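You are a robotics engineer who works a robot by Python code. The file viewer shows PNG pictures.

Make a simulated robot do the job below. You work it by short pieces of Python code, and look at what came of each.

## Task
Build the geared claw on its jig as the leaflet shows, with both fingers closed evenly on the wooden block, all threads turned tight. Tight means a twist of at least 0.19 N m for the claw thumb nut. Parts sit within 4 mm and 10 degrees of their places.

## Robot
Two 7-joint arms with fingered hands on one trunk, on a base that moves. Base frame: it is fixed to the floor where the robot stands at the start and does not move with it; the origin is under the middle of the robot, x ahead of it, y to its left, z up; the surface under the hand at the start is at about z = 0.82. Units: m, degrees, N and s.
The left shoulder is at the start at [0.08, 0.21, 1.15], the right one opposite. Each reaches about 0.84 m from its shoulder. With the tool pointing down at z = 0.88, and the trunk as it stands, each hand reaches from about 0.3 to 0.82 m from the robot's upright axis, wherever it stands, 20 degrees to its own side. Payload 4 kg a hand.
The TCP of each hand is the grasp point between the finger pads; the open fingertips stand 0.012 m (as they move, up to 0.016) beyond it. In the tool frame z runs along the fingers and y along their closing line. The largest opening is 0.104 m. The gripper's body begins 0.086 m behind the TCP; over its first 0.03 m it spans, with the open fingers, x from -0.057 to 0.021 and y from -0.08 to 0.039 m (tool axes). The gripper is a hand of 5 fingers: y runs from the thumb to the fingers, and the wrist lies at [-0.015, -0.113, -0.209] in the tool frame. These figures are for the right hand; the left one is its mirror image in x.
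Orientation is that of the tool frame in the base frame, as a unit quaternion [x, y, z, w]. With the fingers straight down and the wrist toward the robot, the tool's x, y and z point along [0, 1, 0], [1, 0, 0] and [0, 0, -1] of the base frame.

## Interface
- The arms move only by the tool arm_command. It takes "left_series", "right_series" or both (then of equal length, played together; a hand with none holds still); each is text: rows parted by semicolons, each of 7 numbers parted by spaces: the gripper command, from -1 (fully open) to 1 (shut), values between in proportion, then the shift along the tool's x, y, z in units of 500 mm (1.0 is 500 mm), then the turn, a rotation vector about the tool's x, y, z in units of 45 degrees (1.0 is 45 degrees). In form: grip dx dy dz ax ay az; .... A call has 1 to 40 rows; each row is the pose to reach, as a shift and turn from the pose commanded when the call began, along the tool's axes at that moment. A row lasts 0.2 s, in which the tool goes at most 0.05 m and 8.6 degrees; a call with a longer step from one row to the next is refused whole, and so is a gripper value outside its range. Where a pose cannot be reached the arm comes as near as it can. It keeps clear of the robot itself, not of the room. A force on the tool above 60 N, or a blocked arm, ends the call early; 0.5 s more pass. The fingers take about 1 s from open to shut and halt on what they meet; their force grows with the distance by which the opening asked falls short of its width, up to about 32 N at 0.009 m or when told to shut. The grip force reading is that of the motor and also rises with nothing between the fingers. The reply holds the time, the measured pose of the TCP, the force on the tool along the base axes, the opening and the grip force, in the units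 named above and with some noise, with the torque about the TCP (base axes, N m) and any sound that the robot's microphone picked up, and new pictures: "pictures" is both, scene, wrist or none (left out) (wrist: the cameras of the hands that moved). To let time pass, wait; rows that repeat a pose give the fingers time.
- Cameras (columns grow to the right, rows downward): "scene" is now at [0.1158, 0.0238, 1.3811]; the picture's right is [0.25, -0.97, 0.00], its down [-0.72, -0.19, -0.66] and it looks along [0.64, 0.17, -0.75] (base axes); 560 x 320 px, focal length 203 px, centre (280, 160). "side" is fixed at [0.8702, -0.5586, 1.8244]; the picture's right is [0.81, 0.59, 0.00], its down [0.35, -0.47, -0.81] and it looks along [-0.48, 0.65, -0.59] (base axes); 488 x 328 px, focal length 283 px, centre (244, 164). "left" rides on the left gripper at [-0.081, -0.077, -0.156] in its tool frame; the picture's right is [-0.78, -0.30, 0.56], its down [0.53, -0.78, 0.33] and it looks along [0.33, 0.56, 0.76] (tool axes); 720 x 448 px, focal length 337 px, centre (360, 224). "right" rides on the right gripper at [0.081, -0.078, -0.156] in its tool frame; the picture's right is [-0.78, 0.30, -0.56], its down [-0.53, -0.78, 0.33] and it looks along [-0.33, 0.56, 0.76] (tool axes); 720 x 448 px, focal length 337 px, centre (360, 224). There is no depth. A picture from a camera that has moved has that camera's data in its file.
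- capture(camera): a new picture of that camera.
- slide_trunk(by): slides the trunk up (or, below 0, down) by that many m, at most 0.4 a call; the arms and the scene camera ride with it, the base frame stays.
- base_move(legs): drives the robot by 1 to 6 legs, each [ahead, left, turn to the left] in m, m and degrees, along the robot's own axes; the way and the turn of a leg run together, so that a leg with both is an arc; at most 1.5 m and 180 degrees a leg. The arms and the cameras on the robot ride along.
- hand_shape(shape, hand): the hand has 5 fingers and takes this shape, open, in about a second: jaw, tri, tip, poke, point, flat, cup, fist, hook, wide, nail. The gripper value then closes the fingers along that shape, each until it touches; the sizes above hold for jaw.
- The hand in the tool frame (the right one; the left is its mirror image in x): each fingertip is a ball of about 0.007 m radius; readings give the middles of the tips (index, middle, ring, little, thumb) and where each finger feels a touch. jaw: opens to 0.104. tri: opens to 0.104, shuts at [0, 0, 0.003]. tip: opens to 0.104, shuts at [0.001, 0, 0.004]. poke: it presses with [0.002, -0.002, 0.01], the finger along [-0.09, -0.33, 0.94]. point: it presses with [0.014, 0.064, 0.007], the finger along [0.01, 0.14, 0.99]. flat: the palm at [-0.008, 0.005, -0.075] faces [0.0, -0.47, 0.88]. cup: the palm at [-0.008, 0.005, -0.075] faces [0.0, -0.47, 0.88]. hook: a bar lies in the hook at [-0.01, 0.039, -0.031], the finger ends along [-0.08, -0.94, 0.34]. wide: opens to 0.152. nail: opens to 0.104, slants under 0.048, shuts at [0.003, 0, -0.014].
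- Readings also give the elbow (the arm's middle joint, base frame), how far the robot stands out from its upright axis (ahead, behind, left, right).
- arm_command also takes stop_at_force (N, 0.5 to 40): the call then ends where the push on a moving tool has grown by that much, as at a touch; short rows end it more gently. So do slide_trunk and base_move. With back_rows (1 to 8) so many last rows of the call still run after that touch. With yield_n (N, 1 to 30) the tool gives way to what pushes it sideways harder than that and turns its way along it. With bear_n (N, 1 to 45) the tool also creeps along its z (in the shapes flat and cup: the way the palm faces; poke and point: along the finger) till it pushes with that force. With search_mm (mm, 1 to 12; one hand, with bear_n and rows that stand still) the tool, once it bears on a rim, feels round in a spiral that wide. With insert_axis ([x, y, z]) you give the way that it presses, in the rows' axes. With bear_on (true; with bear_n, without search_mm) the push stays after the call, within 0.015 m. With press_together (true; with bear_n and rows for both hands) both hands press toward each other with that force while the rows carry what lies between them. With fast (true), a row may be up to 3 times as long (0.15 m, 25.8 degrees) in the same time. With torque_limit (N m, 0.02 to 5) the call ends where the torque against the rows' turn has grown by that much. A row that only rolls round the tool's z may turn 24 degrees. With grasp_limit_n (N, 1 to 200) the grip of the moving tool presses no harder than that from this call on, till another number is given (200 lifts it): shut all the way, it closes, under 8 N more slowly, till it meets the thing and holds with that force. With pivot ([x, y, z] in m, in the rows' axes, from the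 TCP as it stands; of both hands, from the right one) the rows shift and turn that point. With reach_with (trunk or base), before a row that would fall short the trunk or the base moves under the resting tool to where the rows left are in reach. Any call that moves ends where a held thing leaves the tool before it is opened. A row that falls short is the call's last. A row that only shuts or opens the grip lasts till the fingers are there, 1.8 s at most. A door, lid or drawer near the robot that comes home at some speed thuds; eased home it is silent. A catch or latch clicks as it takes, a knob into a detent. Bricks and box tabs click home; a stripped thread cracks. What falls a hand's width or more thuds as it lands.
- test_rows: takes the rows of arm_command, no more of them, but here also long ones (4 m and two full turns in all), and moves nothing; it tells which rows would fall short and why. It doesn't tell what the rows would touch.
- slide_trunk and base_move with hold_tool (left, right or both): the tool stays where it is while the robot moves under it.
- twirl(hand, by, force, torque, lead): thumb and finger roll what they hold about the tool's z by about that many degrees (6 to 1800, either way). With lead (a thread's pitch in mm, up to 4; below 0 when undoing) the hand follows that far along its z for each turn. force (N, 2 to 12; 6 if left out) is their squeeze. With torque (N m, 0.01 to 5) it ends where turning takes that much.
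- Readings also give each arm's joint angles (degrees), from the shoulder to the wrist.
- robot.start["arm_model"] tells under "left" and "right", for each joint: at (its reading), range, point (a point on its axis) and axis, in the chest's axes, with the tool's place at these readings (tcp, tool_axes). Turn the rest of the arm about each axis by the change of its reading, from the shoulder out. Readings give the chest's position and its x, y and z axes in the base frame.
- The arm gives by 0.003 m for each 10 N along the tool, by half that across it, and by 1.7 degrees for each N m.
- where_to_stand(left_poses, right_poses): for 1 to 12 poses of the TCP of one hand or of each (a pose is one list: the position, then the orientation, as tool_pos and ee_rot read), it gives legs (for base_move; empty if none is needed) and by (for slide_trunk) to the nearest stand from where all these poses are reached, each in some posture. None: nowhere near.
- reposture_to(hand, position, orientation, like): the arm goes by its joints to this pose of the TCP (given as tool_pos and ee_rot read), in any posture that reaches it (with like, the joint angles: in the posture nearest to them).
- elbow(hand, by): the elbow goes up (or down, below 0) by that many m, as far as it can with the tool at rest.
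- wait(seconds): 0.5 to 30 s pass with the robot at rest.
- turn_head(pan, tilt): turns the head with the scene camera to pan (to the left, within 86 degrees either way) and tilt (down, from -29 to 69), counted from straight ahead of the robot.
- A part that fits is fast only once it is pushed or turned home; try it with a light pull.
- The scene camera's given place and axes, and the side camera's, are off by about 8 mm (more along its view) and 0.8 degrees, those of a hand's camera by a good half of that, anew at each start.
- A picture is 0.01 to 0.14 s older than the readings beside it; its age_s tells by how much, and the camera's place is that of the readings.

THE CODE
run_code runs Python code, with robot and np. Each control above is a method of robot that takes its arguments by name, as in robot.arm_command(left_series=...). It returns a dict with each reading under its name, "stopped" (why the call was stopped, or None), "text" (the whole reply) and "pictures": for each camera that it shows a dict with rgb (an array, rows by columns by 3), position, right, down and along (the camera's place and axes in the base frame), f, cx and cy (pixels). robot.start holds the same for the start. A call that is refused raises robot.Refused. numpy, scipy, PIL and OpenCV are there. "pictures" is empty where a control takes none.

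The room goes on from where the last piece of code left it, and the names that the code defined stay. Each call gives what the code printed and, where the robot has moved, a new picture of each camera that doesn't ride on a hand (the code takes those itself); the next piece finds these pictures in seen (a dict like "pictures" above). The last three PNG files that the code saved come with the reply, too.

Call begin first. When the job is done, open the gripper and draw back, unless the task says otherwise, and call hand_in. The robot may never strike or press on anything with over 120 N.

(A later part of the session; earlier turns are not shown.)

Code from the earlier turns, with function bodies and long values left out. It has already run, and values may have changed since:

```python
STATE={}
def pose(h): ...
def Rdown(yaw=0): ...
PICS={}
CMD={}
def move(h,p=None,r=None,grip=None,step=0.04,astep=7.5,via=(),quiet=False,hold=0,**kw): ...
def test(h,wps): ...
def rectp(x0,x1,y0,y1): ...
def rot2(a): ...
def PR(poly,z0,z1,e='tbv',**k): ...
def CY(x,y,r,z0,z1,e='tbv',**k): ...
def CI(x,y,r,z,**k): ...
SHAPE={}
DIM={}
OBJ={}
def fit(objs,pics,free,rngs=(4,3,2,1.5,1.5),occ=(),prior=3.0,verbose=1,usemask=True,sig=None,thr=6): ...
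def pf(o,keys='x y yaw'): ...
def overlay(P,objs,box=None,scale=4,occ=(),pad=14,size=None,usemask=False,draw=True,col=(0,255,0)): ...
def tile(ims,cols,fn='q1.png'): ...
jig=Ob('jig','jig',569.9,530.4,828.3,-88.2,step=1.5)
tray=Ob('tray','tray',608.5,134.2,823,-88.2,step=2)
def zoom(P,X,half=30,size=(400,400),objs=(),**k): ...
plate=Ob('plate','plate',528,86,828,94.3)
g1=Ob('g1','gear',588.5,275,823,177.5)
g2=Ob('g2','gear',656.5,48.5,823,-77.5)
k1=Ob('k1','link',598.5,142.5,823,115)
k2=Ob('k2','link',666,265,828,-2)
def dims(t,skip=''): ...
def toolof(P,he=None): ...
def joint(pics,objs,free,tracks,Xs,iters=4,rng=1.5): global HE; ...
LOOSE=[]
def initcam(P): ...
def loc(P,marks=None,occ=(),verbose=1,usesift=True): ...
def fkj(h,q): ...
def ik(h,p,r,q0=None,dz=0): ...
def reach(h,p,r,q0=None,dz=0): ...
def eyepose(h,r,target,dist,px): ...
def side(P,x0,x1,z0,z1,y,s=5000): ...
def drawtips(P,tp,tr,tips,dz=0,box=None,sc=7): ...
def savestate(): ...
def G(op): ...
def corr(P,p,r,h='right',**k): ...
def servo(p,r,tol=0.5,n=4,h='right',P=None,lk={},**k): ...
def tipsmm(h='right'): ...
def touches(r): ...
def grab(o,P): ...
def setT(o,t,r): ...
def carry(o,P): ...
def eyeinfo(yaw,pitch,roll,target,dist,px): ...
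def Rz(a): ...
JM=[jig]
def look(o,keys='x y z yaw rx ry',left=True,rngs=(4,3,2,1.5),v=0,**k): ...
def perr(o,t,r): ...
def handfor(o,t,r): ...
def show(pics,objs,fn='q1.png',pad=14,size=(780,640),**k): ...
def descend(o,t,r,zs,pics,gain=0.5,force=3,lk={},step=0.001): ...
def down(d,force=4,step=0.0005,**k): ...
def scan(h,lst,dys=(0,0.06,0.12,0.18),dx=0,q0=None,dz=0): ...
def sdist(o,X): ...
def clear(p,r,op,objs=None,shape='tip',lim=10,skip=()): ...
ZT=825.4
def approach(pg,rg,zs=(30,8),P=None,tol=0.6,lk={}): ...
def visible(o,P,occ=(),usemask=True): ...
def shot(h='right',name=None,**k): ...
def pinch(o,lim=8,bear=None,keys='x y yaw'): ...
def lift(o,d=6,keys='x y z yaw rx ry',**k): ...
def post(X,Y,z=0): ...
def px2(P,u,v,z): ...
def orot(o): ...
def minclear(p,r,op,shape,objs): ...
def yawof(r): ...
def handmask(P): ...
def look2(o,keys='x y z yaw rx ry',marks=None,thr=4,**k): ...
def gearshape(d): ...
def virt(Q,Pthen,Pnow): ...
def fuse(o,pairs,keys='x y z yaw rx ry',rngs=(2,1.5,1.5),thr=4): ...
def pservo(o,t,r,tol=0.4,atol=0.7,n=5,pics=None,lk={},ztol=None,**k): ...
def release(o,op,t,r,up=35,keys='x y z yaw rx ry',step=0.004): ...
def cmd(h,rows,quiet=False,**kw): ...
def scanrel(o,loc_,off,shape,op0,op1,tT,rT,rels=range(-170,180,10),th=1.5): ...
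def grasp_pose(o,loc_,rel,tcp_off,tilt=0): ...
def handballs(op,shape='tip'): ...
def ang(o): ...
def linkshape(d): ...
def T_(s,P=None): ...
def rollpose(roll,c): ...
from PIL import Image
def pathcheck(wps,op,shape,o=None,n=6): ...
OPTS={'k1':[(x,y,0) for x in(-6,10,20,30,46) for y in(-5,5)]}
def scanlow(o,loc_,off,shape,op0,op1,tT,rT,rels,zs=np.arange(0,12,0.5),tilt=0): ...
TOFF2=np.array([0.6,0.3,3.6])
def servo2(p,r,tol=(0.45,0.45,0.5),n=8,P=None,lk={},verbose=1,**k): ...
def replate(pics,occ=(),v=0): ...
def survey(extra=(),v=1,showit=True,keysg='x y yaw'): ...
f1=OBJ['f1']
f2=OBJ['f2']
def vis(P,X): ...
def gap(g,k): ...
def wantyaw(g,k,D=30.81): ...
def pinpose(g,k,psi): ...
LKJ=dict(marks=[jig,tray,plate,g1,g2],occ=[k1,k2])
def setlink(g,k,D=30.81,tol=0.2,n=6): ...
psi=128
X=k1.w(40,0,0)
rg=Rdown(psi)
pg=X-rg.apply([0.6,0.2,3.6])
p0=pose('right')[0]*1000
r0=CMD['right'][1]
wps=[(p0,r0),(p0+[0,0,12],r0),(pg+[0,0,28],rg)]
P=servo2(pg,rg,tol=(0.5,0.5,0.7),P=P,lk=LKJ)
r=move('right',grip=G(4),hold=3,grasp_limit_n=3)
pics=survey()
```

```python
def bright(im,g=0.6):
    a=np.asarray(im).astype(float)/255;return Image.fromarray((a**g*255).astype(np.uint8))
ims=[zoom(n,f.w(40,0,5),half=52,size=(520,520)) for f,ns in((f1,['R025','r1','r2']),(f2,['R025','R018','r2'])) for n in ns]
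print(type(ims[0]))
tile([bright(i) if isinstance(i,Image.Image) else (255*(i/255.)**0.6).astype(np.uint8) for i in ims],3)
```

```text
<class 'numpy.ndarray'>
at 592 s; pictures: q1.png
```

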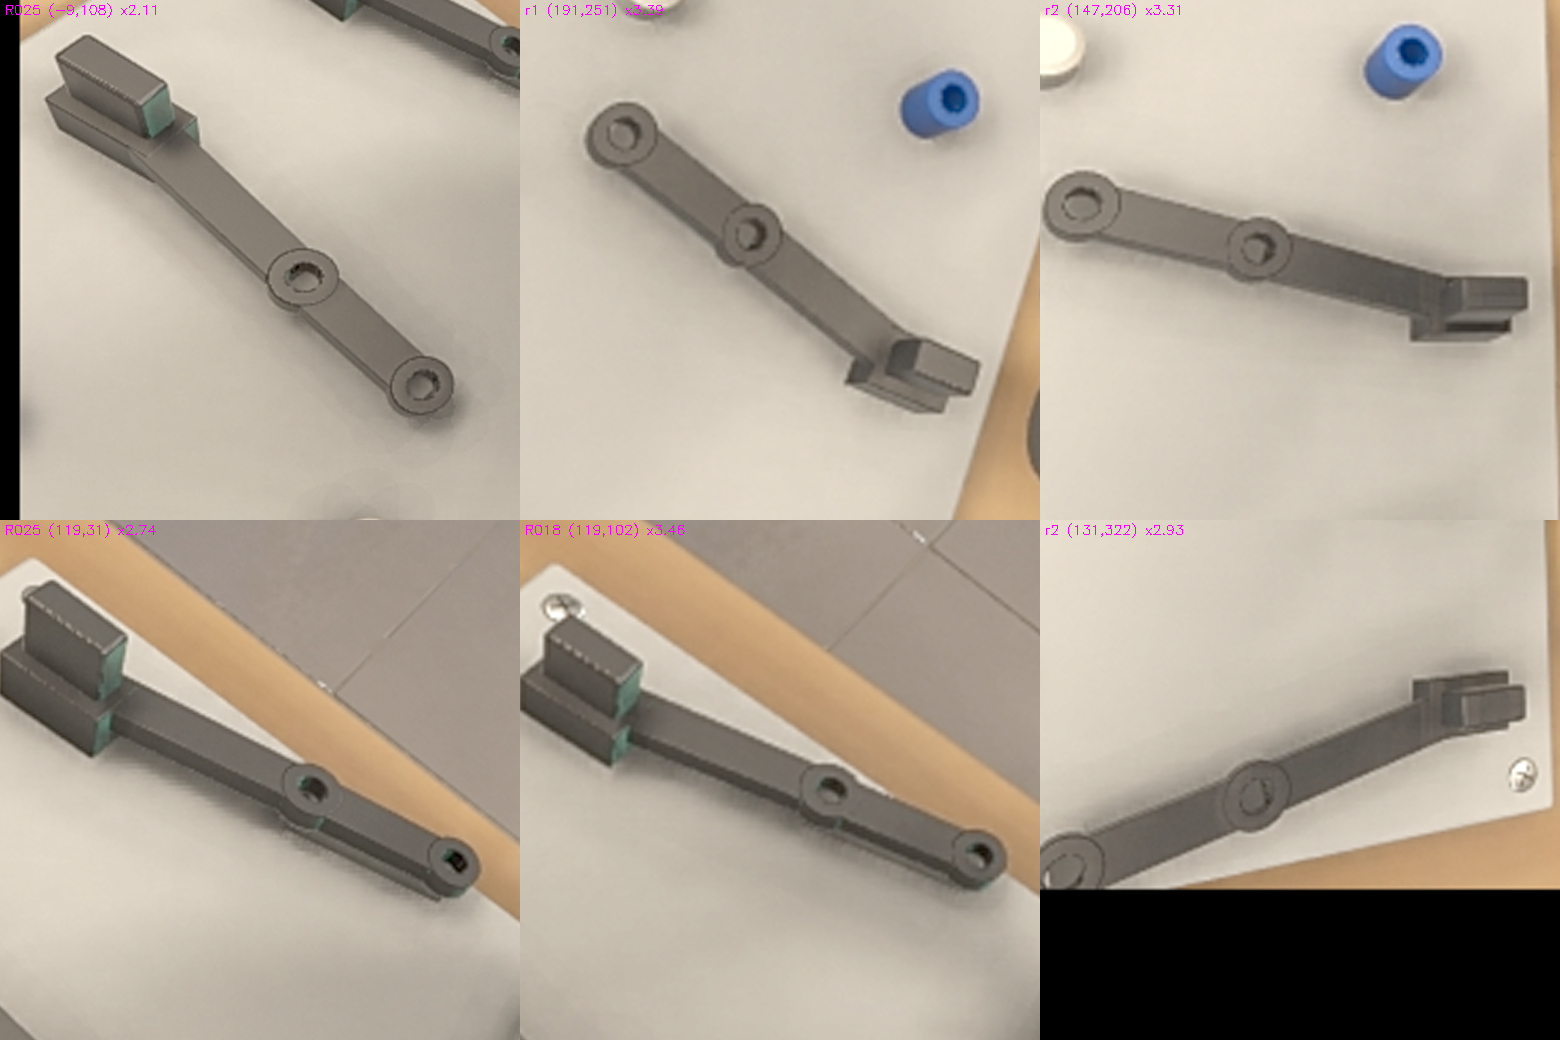

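```python
def fingshape(sg):
    def f(d):
        d=DIM['fingP'];t=d['t'];R_=rot2(sg*d['a']).T;c=np.array([d['cx'],sg*d['cy']])
        S=[CY(x,0,d['er'],0,t,'tb') for x in(0,d['L'])]+[CI(x,0,d['ir'],t) for x in(0,d['L'])]
        S+=[PR(rectp(4.5,d['L']-4.5,-d['w'],d['w']),d['b0'],d['b1'],'tb',skip=(1,3)),PR(rectp(d['L']+4.5,d['cx']-d['bl']+1,-d['w'],d['w']),d['b0'],d['b1'],'tb',skip=(1,3))]
        S+=[PR(np.array(rectp(-d['bl'],d['bl'],-d['bw'],d['bw']))@R_+c,d['bz0'],d['bz1']),PR(np.array(rectp(-d['tl'],d['tl'],-d['tw'],d['tw']))@R_+c,d['bz1'],d['tz'])]
        return S
    return f
DIM['fingP'].update(t=5,er=6,ir=2.9,L=30.8,w=4.5,a=13.1,cx=72,cy=0,bl=10,bw=5.5,bz0=-5.5,bz1=5,tl=7,tw=3.3,tz=18,b0=0.3,b1=4.7)
SHAPE['fingP']=fingshape(1);SHAPE['fingM']=fingshape(-1)
for f in(f1,f2): f.v['z']=ZT+5.5
print(ZT,f1.typ if hasattr(f1,'typ') else f1.__dict__.keys())
FP=[]
move('right',[0.56,0.35,0.95],Rdown(80),step=0.035,quiet=True)
views=[((540,30,900),60),((540,-40,885),0),((590,0,885),-60),((500,30,885),-30),((470,0,885),30),((520,-10,890),120),((600,0,890),150)]
prev=([560,350,950],Rdown(80));wps=[prev,([540,150,950],Rdown(60))]+[(p,Rdown(y)) for p,y in views]
pathcheck(wps,20,'tip');print(test('right',[(np.array(p)/1000,r) for p,r in wps[1:]]))
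```

```text
825.4 fingP
[540 150 950] 60 hand (np.float64(68.9), 'block:inail') part (99, '')
[540  30 900] 60 hand (np.float64(54.0), 'f2:tnail') part (99, '')
[540 -40 885] 0 hand (np.float64(23.4), 'f1:inail') part (99, '')
[590   0 885] -60 hand (np.float64(23.0), 'f1:inail') part (99, '')
[500  30 885] -30 hand (np.float64(25.9), 'f1:inail') part (99, '')
[470   0 885] 30 hand (np.float64(36.0), 'f2:inail') part (99, '')
[520 -10 890] 120 hand (np.float64(26.6), 'f2:tnail') part (99, '')
[600   0 890] 150 hand (np.float64(28.3), 'f1:tnail') part (99, '')
right hand would fall short: row 23 (row 23: joint 4, 6 at its end (1 is at the shoulder); short by 0.03 m and 11.0 degrees; no clear posture reaches the last pose from here; it does with the base 0.1 m ahead and 0.0 to the left; it does with the tool turned by [-15.0, -26.0, 0.0] degrees about the base axes; with reach_with the robot looks for a place from which the rows are in reach)
right fingertips at the last pose, as now bent (base frame): [[0.589, 0.007, 0.886], [0.608, 0.005, 0.937], [0.619, 0.018, 0.946], [0.626, 0.028, 0.952], [0.614, -0.007, 0.887]]
at 594 s; pictures: scene, side
```

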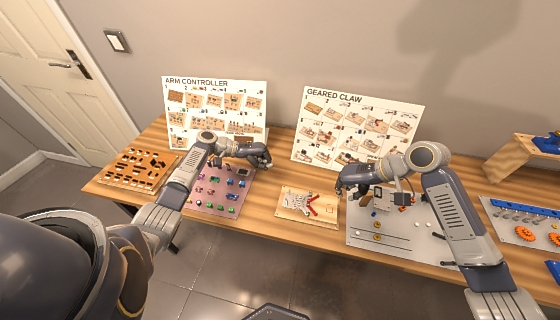

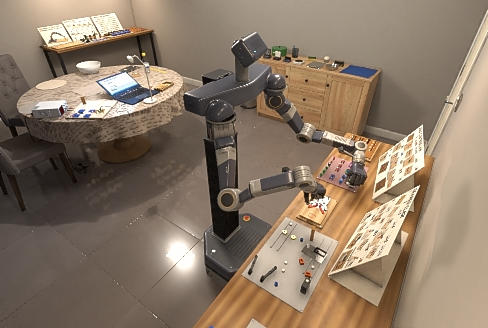

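```python
V=[]
for f,yaws in((f1,(100,45,-10,-60)),(f2,(-55,0,50,100))):
    c=f.w(40,0,0)
    for y in yaws:
        r=Rdown(y);V.append((c-r.apply([48,8,45]),r))
wps=[(CMD['right'][0]*1000,CMD['right'][1]),([540,150,950],Rdown(80))]+V
pathcheck(wps,20,'tip');print(test('right',[(np.array(p)/1000,r) for p,r in wps[1:]]))
```

```text
[540 150 950] 80 hand (np.float64(71.6), 'block:inail') part (99, '')
[620.   6. 876.] 100 hand (np.float64(23.4), 's2:tnail') part (99, '')
[599. -34. 876.] 45 hand (np.float64(23.1), 's2:inail') part (99, '')
[555. -41. 876.] -10 hand (np.float64(17.0), 'f1:tnail') part (99, '')
[526. -12. 876.] -60 hand (np.float64(14.5), 'f1:inail') part (99, '')
[453. -18. 876.] -55 hand (np.float64(13.9), 'f2:inail') part (99, '')
[489. -45. 876.] 0 hand (np.float64(15.1), 'f2:inail') part (99, '')
[528. -34. 876.] 50 hand (np.float64(15.6), 'f2:inail') part (99, '')
[545.   3. 876.] 100 hand (np.float64(16.8), 'f1:tnail') part (99, '')
right hand would fall short: row 5, 6 (row 5: joint 4 at its end (1 is at the shoulder); short by 0.015 m and 2.0 degrees; another posture of the arm reaches the last pose; with reach_with the robot looks for a place from which the rows are in reach)
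right fingertips at the last pose, as now bent (base frame): [[0.544, 0.017, 0.872], [0.555, 0.001, 0.923], [0.572, 0.001, 0.932], [0.584, 0.002, 0.938], [0.549, -0.011, 0.873]]
at 594 s; pictures: scene, side
```

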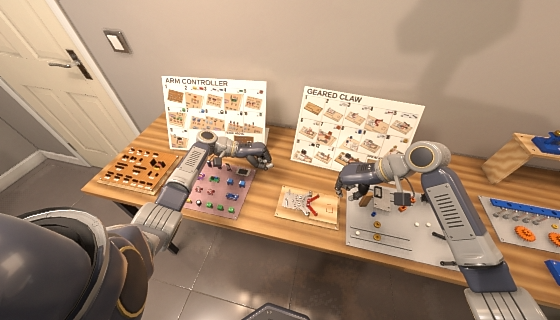

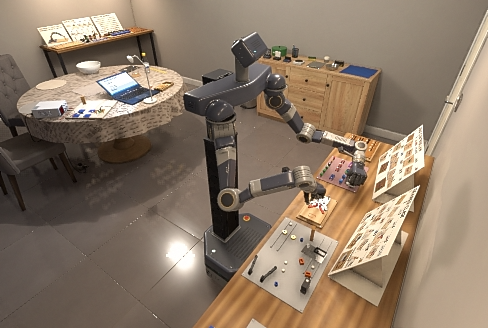

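```python
r=Rdown(70);V[0]=(f1.w(40,0,0)-r.apply([48,8,45]),r)
V=[(p+[0,0,5],r) for p,r in V]
wps=[([540,150,950],Rdown(70))]+V
print(test('right',[(np.array(p)/1000,r) for p,r in wps]))
move('right',[0.54,0.15,0.95],Rdown(70),step=0.04,quiet=True)
FP=[]
for p,r in V:
    res=move('right',np.array(p)/1000,r,step=0.03,hold=1,quiet=True)
    FP.append(shot(occ=[f1,f2],verbose=1))
def gam(i,g=0.6): return (255*(i/255.)**g).astype(np.uint8)
tile([gam(zoom(P,(f1 if i<4 else f2).w(40,0,5),half=52,size=(400,400),objs=[f1 if i<4 else f2])) for i,P in enumerate(FP)],4)
```

```text
every row is in reach
right fingertips at the last pose, as now bent (base frame): [[0.544, 0.017, 0.877], [0.555, 0.001, 0.928], [0.572, 0.001, 0.937], [0.584, 0.002, 0.943], [0.549, -0.012, 0.878]]
loc R358: edges 2720 (0.20) pts 253 (0.29) tool=[618.03 -15.48 882.09] sd=[0.05 0.05 0.1 ] | -meas [ 0.5 -0.1 -0. ] [-0.02 -0.09 -0.03] | -cmd [4.6 3.1 1.2] [ 0.45 -0.06  0.27]
loc R359: edges 2244 (0.17) pts 104 (0.25) tool=[602.17 -34.63 880.85] sd=[0.06 0.06 0.12] | -meas [0.6 0.1 0.2] [ 0.08 -0.03  0.01] | -cmd [ 2.8 -0.4 -0.1] [0.42 0.2  0.24]
loc R360: edges 1587 (0.16) pts 0 (0.00) tool=[556.67 -39.21 881.26] sd=[0.07 0.09 0.11] | -meas [-0.2  1.1  0.3] [-0.05  0.03  0.09] | -cmd [1.8 1.3 0.4] [ 0.19 -0.07  0.11]
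loc R361: edges 816 (0.15) pts 0 (0.00) tool=[526.91 -10.86 880.44] sd=[0.08 0.12 0.12] | -meas [ 0.   1.  -0.5] [-0.05  0.02 -0.01] | -cmd [ 1.4  0.8 -0.5] [ 0.2  -0.03  0.26]
loc R362: edges 454 (0.10) pts 0 (0.00) tool=[453.68 -16.95 884.07] sd=[0.09 0.15 0.2 ] | -meas [-0.6  0.3  0.3] [0.   0.   0.11] | -cmd [1.  1.  3.2] [ 0.15 -0.07 -0.09]
loc R363: edges 1370 (0.14) pts 0 (0.00) tool=[489.94 -45.5  882.39] sd=[0.11 0.14 0.2 ] | -meas [ 0.1  0.2 -1. ] [-0.05 -0.03  0.04] | -cmd [ 1.3 -0.5  1.5] [0.19 0.05 0.37]
loc R364: edges 2455 (0.22) pts 127 (0.31) tool=[530.52 -35.69 880.66] sd=[0.11 0.1  0.21] | -meas [ 0.3 -0.6 -0.4] [ 0.02 -0.07 -0.06] | -cmd [ 2.3 -1.7 -0.2] [0.35 0.17 0.32]
loc R365: edges 2599 (0.22) pts 30 (0.63) tool=[546.53   1.83 880.75] sd=[0.07 0.06 0.14] | -meas [ 1.6 -0.3  1.1] [ 0.14 -0.03 -0.03] | -cmd [ 1.3 -1.6 -0.2] [0.47 0.11 0.07]
at 609 s; pictures: scene, side, q1.png
```

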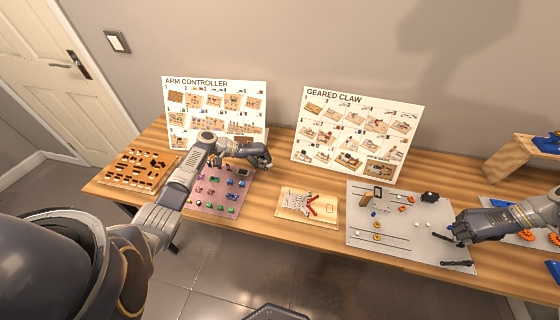

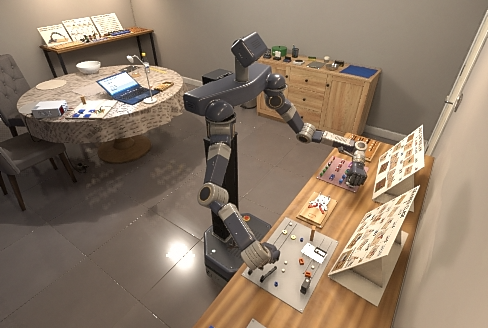

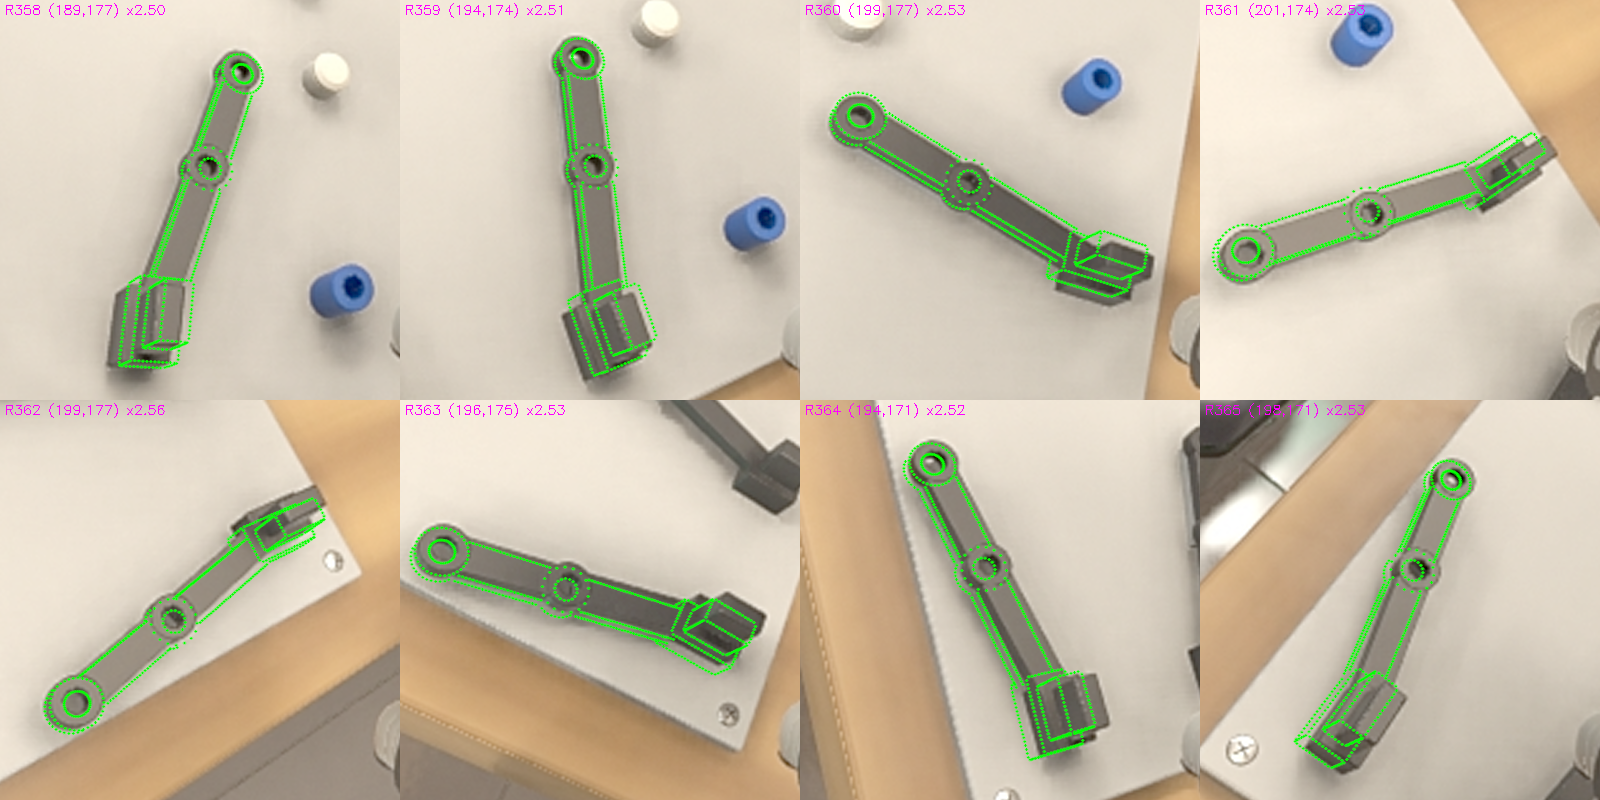

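```python
DIM['fingM']=DIM['fingP'];d=DIM['fingP']
d.update(cx=74,cy=-0.5);f1.v['yaw']-=0.8;f2.v['yaw']+=1.0
old=[PICS[n] for n in('R018','R025')]
A=FP+old
fit([f1],A,pf(f1,'x y z yaw'),rngs=(5,4,3,2),thr=3,usemask=True)
fit([f2],A,pf(f2,'x y z yaw'),rngs=(5,4,3,2),thr=3,usemask=True)
for it in range(2):
    fit([f1,f2],A,pf(f1,'x y z yaw')+pf(f2,'x y z yaw')+dims('fingP'),rngs=(3,2,2,1.5,1.5),thr=3,usemask=True)
print({k:round(float(v),2) for k,v in d.items()})
tile([gam(zoom(P,(f1 if i<4 else f2).w(40,0,5),half=50,size=(520,520),objs=[f1 if i<4 else f2])) for i,P in enumerate(FP) if i in(0,2,3,4,5,7)],3)
tile([gam(zoom('R025',f.w(x,0,3),half=24,size=(520,520),objs=[f])) for f in(f1,f2) for x in(0,35,72)],3,'q2.png')
```

```text
n=4471 med=0.38 | f1.x=577.49(0.02) f1.y=44.72(0.02) f1.z=832.36(0.03) f1.yaw=-101.66(0.02)
n=4486 med=0.36 | f2.x=487.54(0.02) f2.y=42.04(0.02) f2.z=832.49(0.03) f2.yaw=-74.78(0.02)
n=8958 med=0.22 | f1.x=577.55(0.02) f1.y=44.67(0.03) f1.z=832.15(0.14) f1.yaw=-101.77(0.04) f2.x=487.51(0.02) f2.y=41.99(0.02) f2.z=832.21(0.03) f2.yaw=-74.64(0.02) fingP.t=5.41(0.16) fingP.er=5.94(0.03) fingP.ir=2.87(0.03) fingP.L=30.75(0.06) fingP.w=4.45(0.02) fingP.a=13.56(0.23) fingP.cx=74.02(0.04) fingP.cy=-0.22(0.04) fingP.bl=8.77(0.04) fingP.bw=5.82(0.03) fingP.bz0=-6.46(0.19) fingP.bz1=5.51(0.17) fingP.tl=6.69(0.03) fingP.tw=3.12(0.03) fingP.tz=19.27(0.16) fingP.b0=-0.27(0.16) fingP.b1=5.08(0.15)
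n=8961 med=0.22 | f1.x=577.55(0.02) f1.y=44.67(0.03) f1.z=832.14(0.14) f1.yaw=-101.77(0.04) f2.x=487.51(0.02) f2.y=41.99(0.02) f2.z=832.20(0.03) f2.yaw=-74.63(0.02) fingP.t=5.41(0.16) fingP.er=5.94(0.03) fingP.ir=2.87(0.03) fingP.L=30.75(0.06) fingP.w=4.45(0.02) fingP.a=13.57(0.23) fingP.cx=74.02(0.04) fingP.cy=-0.22(0.04) fingP.bl=8.77(0.04) fingP.bw=5.82(0.03) fingP.bz0=-6.47(0.19) fingP.bz1=5.52(0.17) fingP.tl=6.69(0.03) fingP.tw=3.12(0.03) fingP.tz=19.28(0.16) fingP.b0=-0.26(0.16) fingP.b1=5.08(0.15)
{'t': 5.41, 'er': 5.94, 'ir': 2.87, 'L': 30.75, 'w': 4.45, 'a': 13.57, 'cx': 74.02, 'cy': -0.22, 'bl': 8.77, 'bw': 5.82, 'bz0': -6.47, 'bz1': 5.52, 'tl': 6.69, 'tw': 3.12, 'tz': 19.28, 'b0': -0.26, 'b1': 5.08}
at 609 s; pictures: q1.png, q2.png
```

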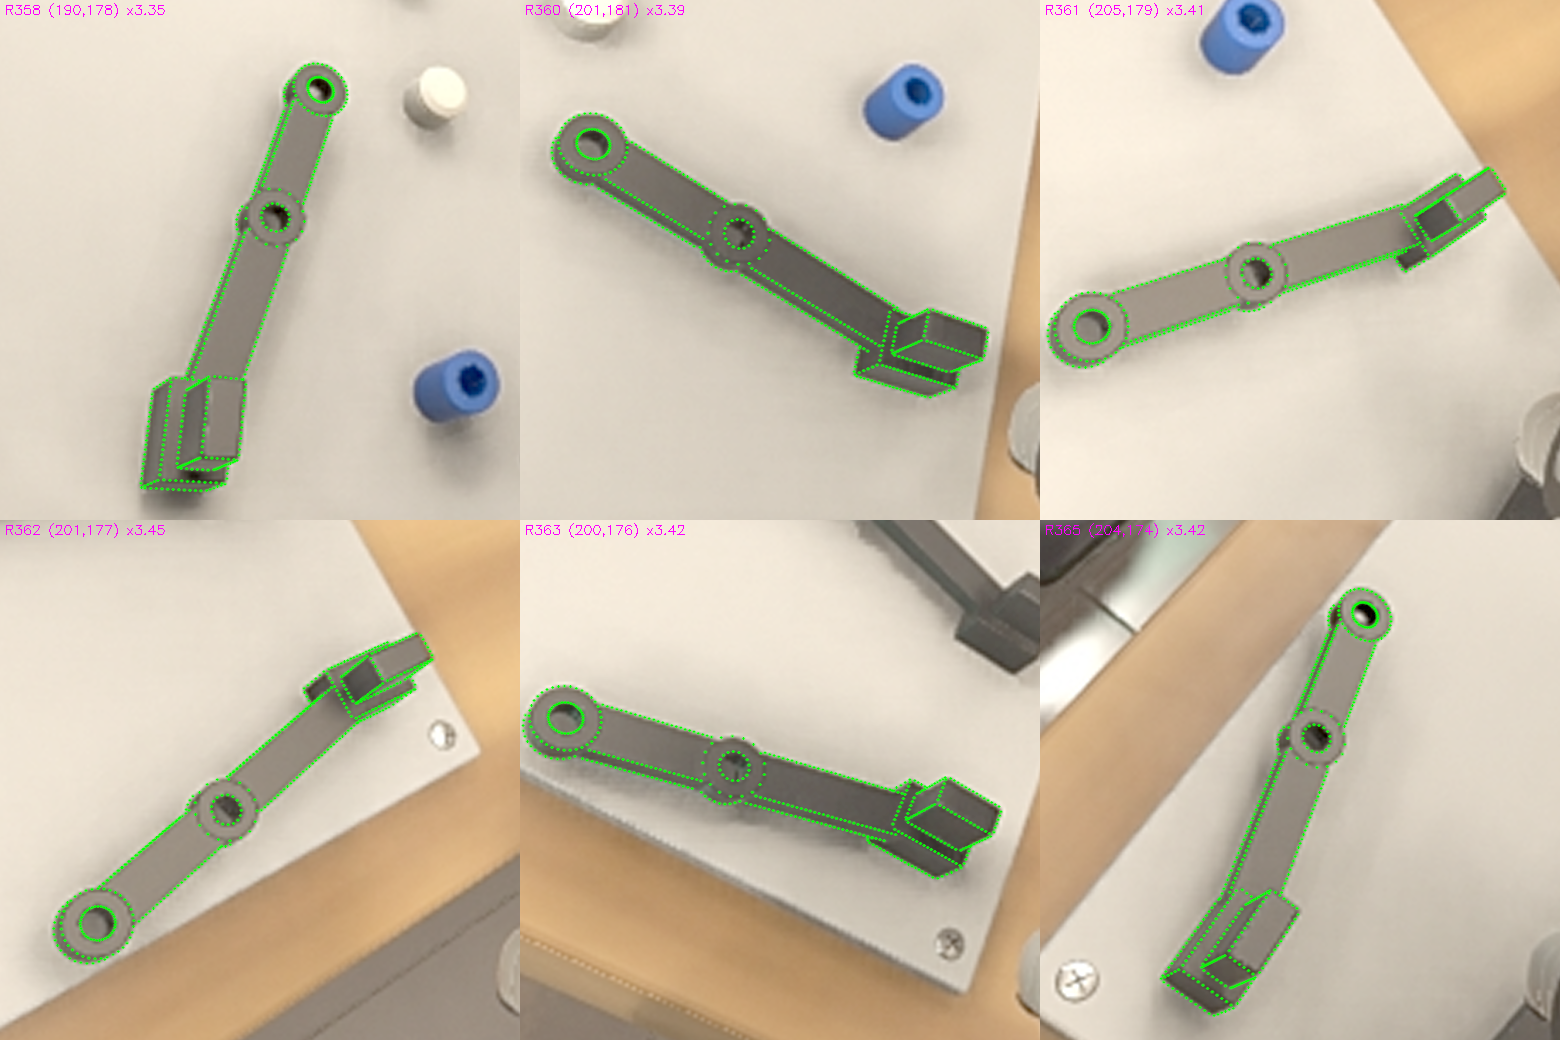

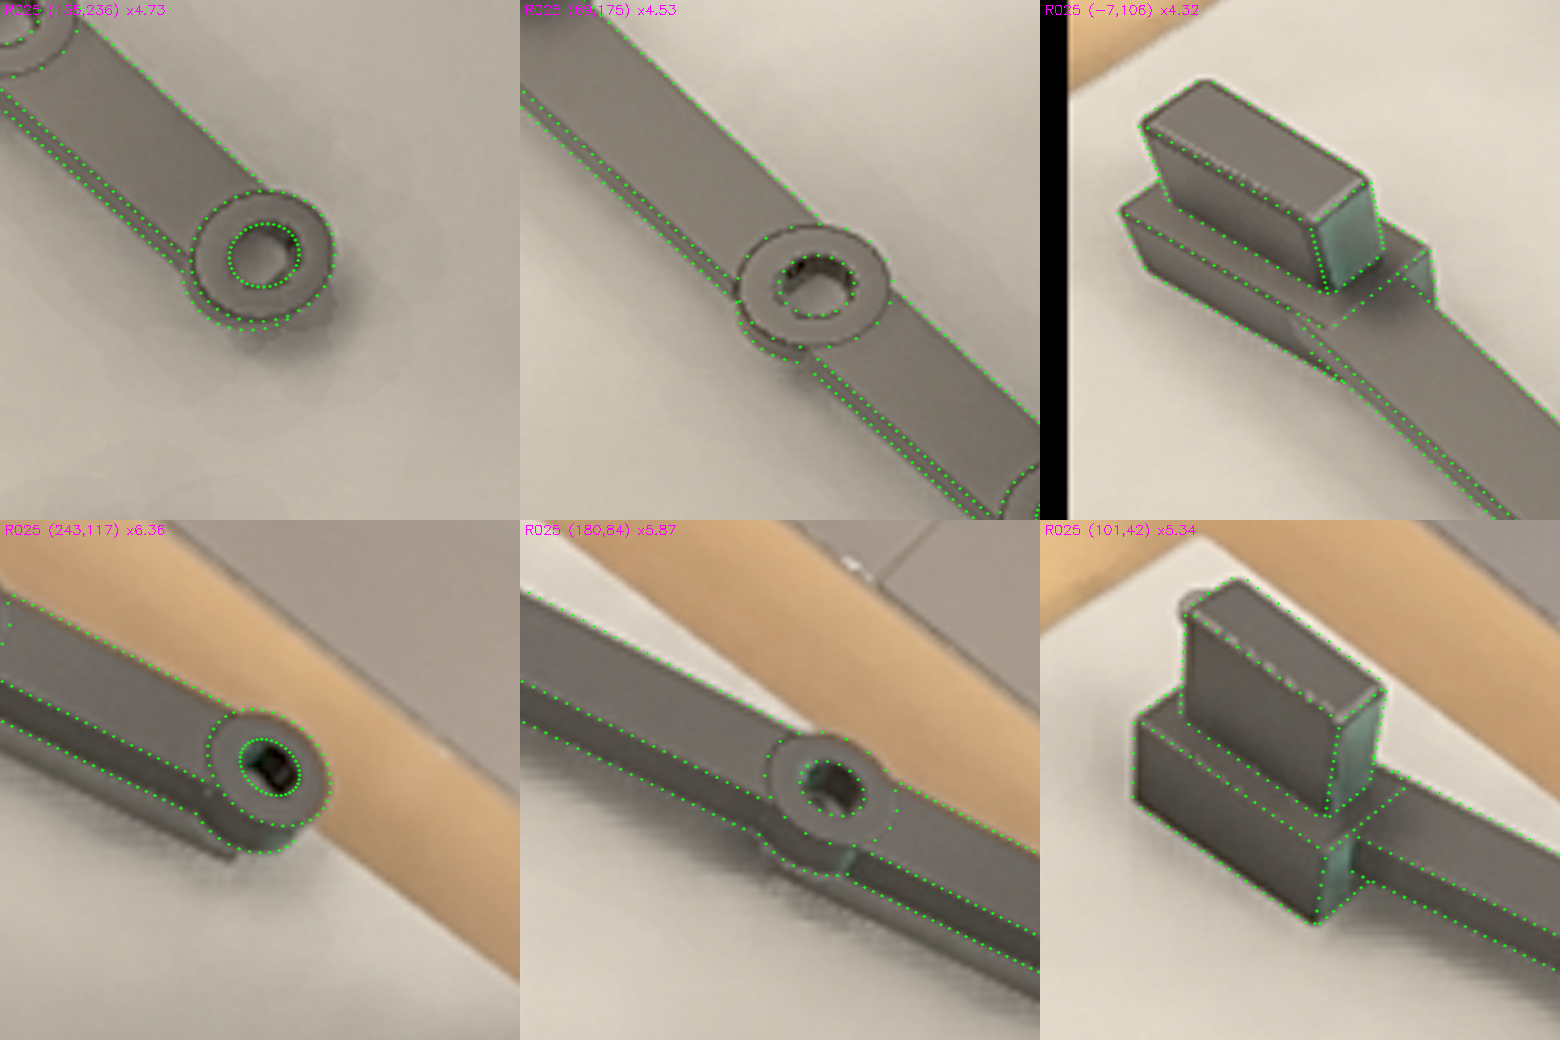

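```python
for f in(f1,f2):
    if f not in LOOSE: LOOSE.append(f)
OPTS['f1']=[(x,y,0) for x in(-6,10,30,50) for y in(-5,5)]+[(x,y,-6.5) for x in(65,83) for y in(-7,7)];OPTS['f2']=OPTS['f1']
pg,rg=grasp_pose(f1,(51,0,3.2),90,TOFF2);print(pg,yawof(rg),minclear(pg,rg,18,'tip',list(OBJ.values())))
move('right',(pg+[0,0,50])/1000,rg,grip=G(18),step=0.03,quiet=True,hold=1)
P=servo2(pg+[0,0,22],rg,tol=(1,1,1.5),lk=dict(occ=[f1]),step=0.006)
P=servo2(pg+[0,0,4],rg,tol=(0.6,0.6,1),P=P,lk=dict(occ=[f1]),step=0.003)
P=servo2(pg,rg,tol=(0.6,0.8,0.45),P=P,lk=dict(occ=[f1]),step=0.001)
print(tipsmm(),touches(robot.wait(seconds=0.5)))
tile([gam(overlay(P,[f1],size=(900,700),pad=30,usemask=True))],1)
```

```text
[566.7246  -5.7784 838.9426] -11.774488493376063 (np.float64(0.8), 'tray:inail')
servo2 1 err [0.26 0.02 0.42] [ 0.29 -0.    0.31] F [-0.9, 0.3, -0.5]
servo2 1 err [ 0.38  0.28 -0.25] [-0.    0.13 -0.01] F [0.5, -1.0, 0.7]
servo2 2 err [-0.01 -0.35 -0.38] [-0.02  0.12 -0.01] F [-0.3, 0.3, 0.2]
[[1.9, 15.9, 3.6], [-8.5, -3.1, -47.0], [-0.3, -17.0, 2.6]] []
at 619 s; pictures: scene, side, q1.png
```

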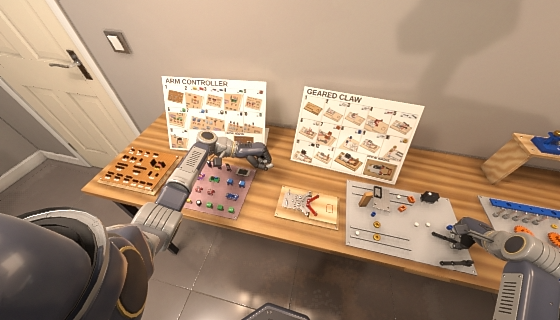

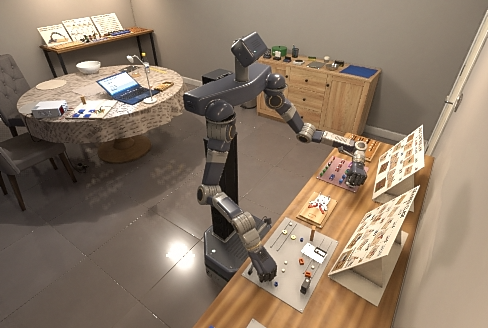

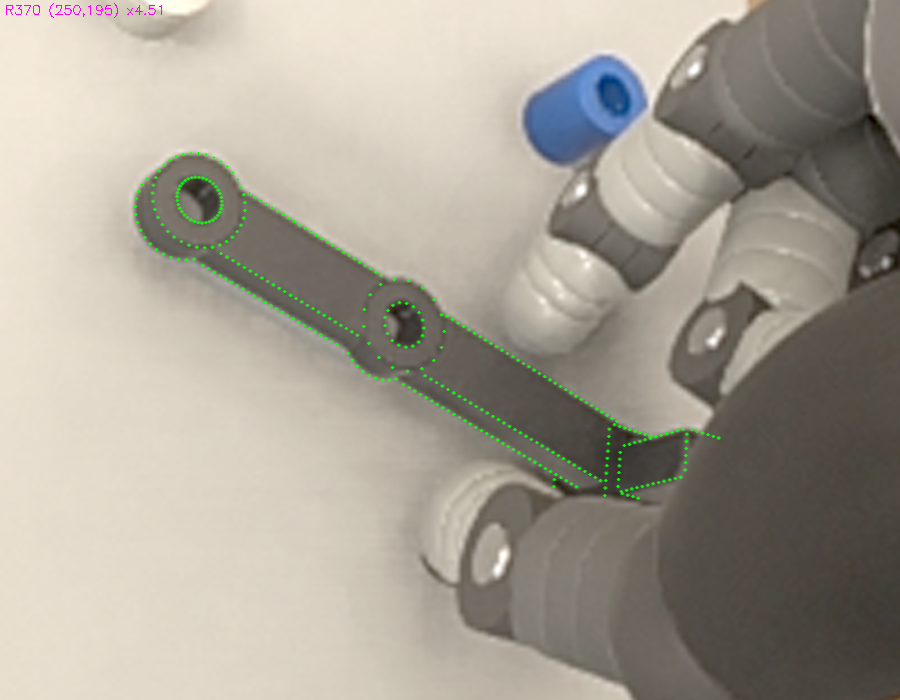

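```python
P=pinch(f1,4.5)
P=lift(f1,5,thr=3)
```

```text
R t=621 p=[ 0.5665 -0.0052  0.8384] yaw=-11.8 z=[-0.002 -0.001 -1.   ] F=[0.0, -0.9, -0.1] T=[-0.02, 0.01, -0.02] op=0.0067 gf=4.8
[[1.0, 9.1, 4.1], [-8.6, -4.6, -54.7], [0.0, -10.8, 3.0]] ['right_touch: [[0.0013, 0.0043, 0.004], -, -, -, [0.0002, -0.0055, 0.0025]]']
loc R371: edges 1832 (0.22) pts 0 (0.00) tool=[566.66  -6.08 838.69] sd=[0.03 0.04 0.07] | -meas [ 0.2 -0.9  0.3] [ 0.05  0.02 -0.02] | -cmd [ 0.4  0.  -0.2] [0.26 0.22 0.25]
n=254 med=0.16 | f1.x=575.08(0.06) f1.y=45.43(0.08) f1.yaw=-99.41(0.11)
in hand [52.15 -2.27  6.52] x-axis angle 177.62 tilt [-0.04 -0.1 ]
R t=622 p=[ 0.567  -0.0069  0.8441] yaw=-11.8 z=[-0.002 -0.001 -1.   ] F=[0.0, -0.2, -0.9] T=[0.0, -0.02, 0.01] op=0.0075 gf=4.0
[[1.0, 9.1, 4.1], [-8.4, -3.2, -56.1], [0.9, -10.8, 1.9]] ['right_touch: [[0.0006, 0.0039, 0.0043], -, -, -, [0.0004, -0.005, 0.0028]]']
loc R372: edges 1920 (0.21) pts 0 (0.00) tool=[566.14  -5.56 844.02] sd=[0.03 0.04 0.07] | -meas [-0.9  1.3 -0.1] [ 0.06  0.03 -0.03] | -cmd [-0.1  0.6  0.2] [0.26 0.23 0.24]
n=276 med=0.18 | f1.x=574.48(0.27) f1.y=45.90(0.24) f1.z=837.37(0.60) f1.yaw=-99.19(0.31) f1.rx=0.40(0.58) f1.ry=1.70(0.92)
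in hand [52.08 -2.35  6.62] x-axis angle 177.39 tilt [-0.08  1.63]
at 622 s; pictures: scene, side, q1.png
```

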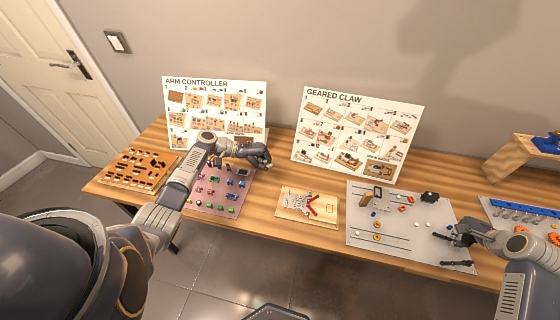

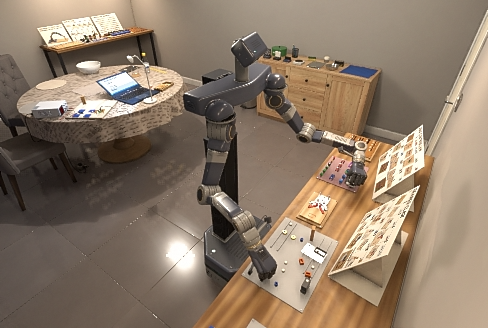

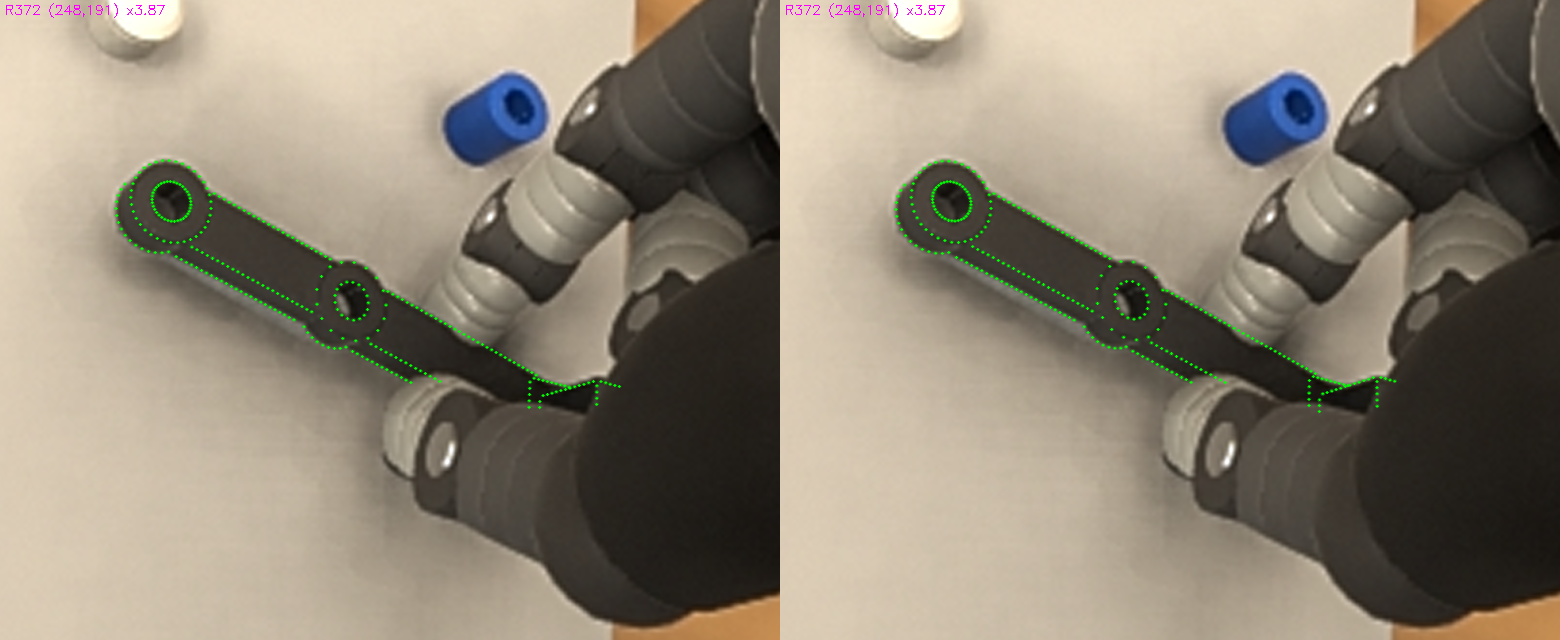

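```python
def ftarget(g,k):
    a=g.w(40,0,0);b=k.w(40,0,0);u=(b-a)[:2];D=np.linalg.norm(u);u/=D
    t=np.array([*(a[:2]+u*(D-30.78)/2),847.7]);return t,Rz(np.degrees(np.arctan2(u[1],u[0])))
tf,rf=ftarget(g2,k2);pk,hk=handfor(f1,tf,rf);print(tf,pk,yawof(hk))
p0=pose('right')[0]*1000;r0=CMD['right'][1]
wps=[(p0,r0),(p0+[0,0,22],r0),([548,100,868],r0),([540,280,870],r0),([560,350,880],hk),(pk+[0,0,24],hk)]
pathcheck(wps,9,'tip',f1)
print(test('right',[(np.array(p)/1000,r) for p,r in wps[1:]]))
```

```text
[614.0331 454.4332 847.7   ] [605.5106 403.0193 854.4549] -11.787123057284697
[567.  -7. 866.] -12 hand (np.float64(5.9), 'tray:inail') part (np.float64(5.6), 'tray')
[548 100 868] -12 hand (np.float64(23.3), 'tray:tnail') part (np.float64(23.4), 'tray')
[540 280 870] -12 hand (np.float64(19.3), 'n1:inail') part (np.float64(19.7), 'n2')
[560 350 880] -12 hand (np.float64(22.6), 'c1:tnail') part (np.float64(23.5), 'jig')
[606. 403. 878.] -12 hand (np.float64(19.4), 'k2:thumb') part (np.float64(12.6), 'k2')
every row is in reach
right fingertips at the last pose, as now bent (base frame): [[0.614, 0.402, 0.876], [0.599, 0.396, 0.935], [0.592, 0.38, 0.942], [0.588, 0.369, 0.948], [0.594, 0.406, 0.877]]
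at 622 s; pictures: scene, side
```

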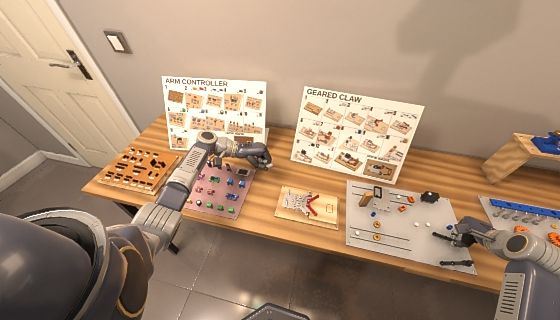

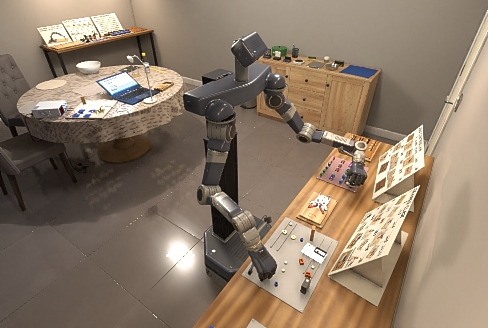

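```python
for i,(p,r) in enumerate(wps[1:]):
    res=move('right',np.array(p)/1000,r,step=0.006 if i==0 else 0.016,astep=5,quiet=True)
pairs=[]
LKF=dict(thr=3,sig={'rx':0.5,'ry':0.5,'yaw':1.0,'x':0.5,'y':0.5,'z':0.5},rngs=(3,2,1.5));LKF2=dict(thr=3,rngs=(4,3,2,1.5))
for dy in (50,0):
    r_=Rz(dy)*hk
    move('right',(pk+[0,0,24])/1000,r_,step=0.012,astep=5,hold=1,quiet=True)
    pr=look(f1,**LKF2);grab(f1,pr[0]);pairs.append(pr)
L=fuse(f1,pairs,thr=3)
tile([gam(overlay(P,[f1],size=(700,480),pad=20,usemask=True)) for P in L],2,'q2.png')
print(perr(f1,tf,rf),STATE['right_opening'])
```

```text
in hand [52.57 -1.61  5.76] x-axis angle 178.71 tilt [-0.62  2.09]
in hand [52.17 -3.56  6.36] x-axis angle 175.70 tilt [-0.38  5.19]
n=1150 med=0.30 | f1.x=611.49(0.06) f1.y=455.21(0.06) f1.z=873.28(0.07) f1.yaw=-97.10(0.09) f1.rx=1.16(0.12) f1.ry=3.36(0.42)
in hand [52.18 -3.57  6.23] x-axis angle 175.76 tilt [-0.31  5.07]
(array([-2.5472,  0.7817, 25.577 ]), array([1.2183, 3.3373, 2.0743])) 0.0046
at 636 s; pictures: scene, side, q2.png
```

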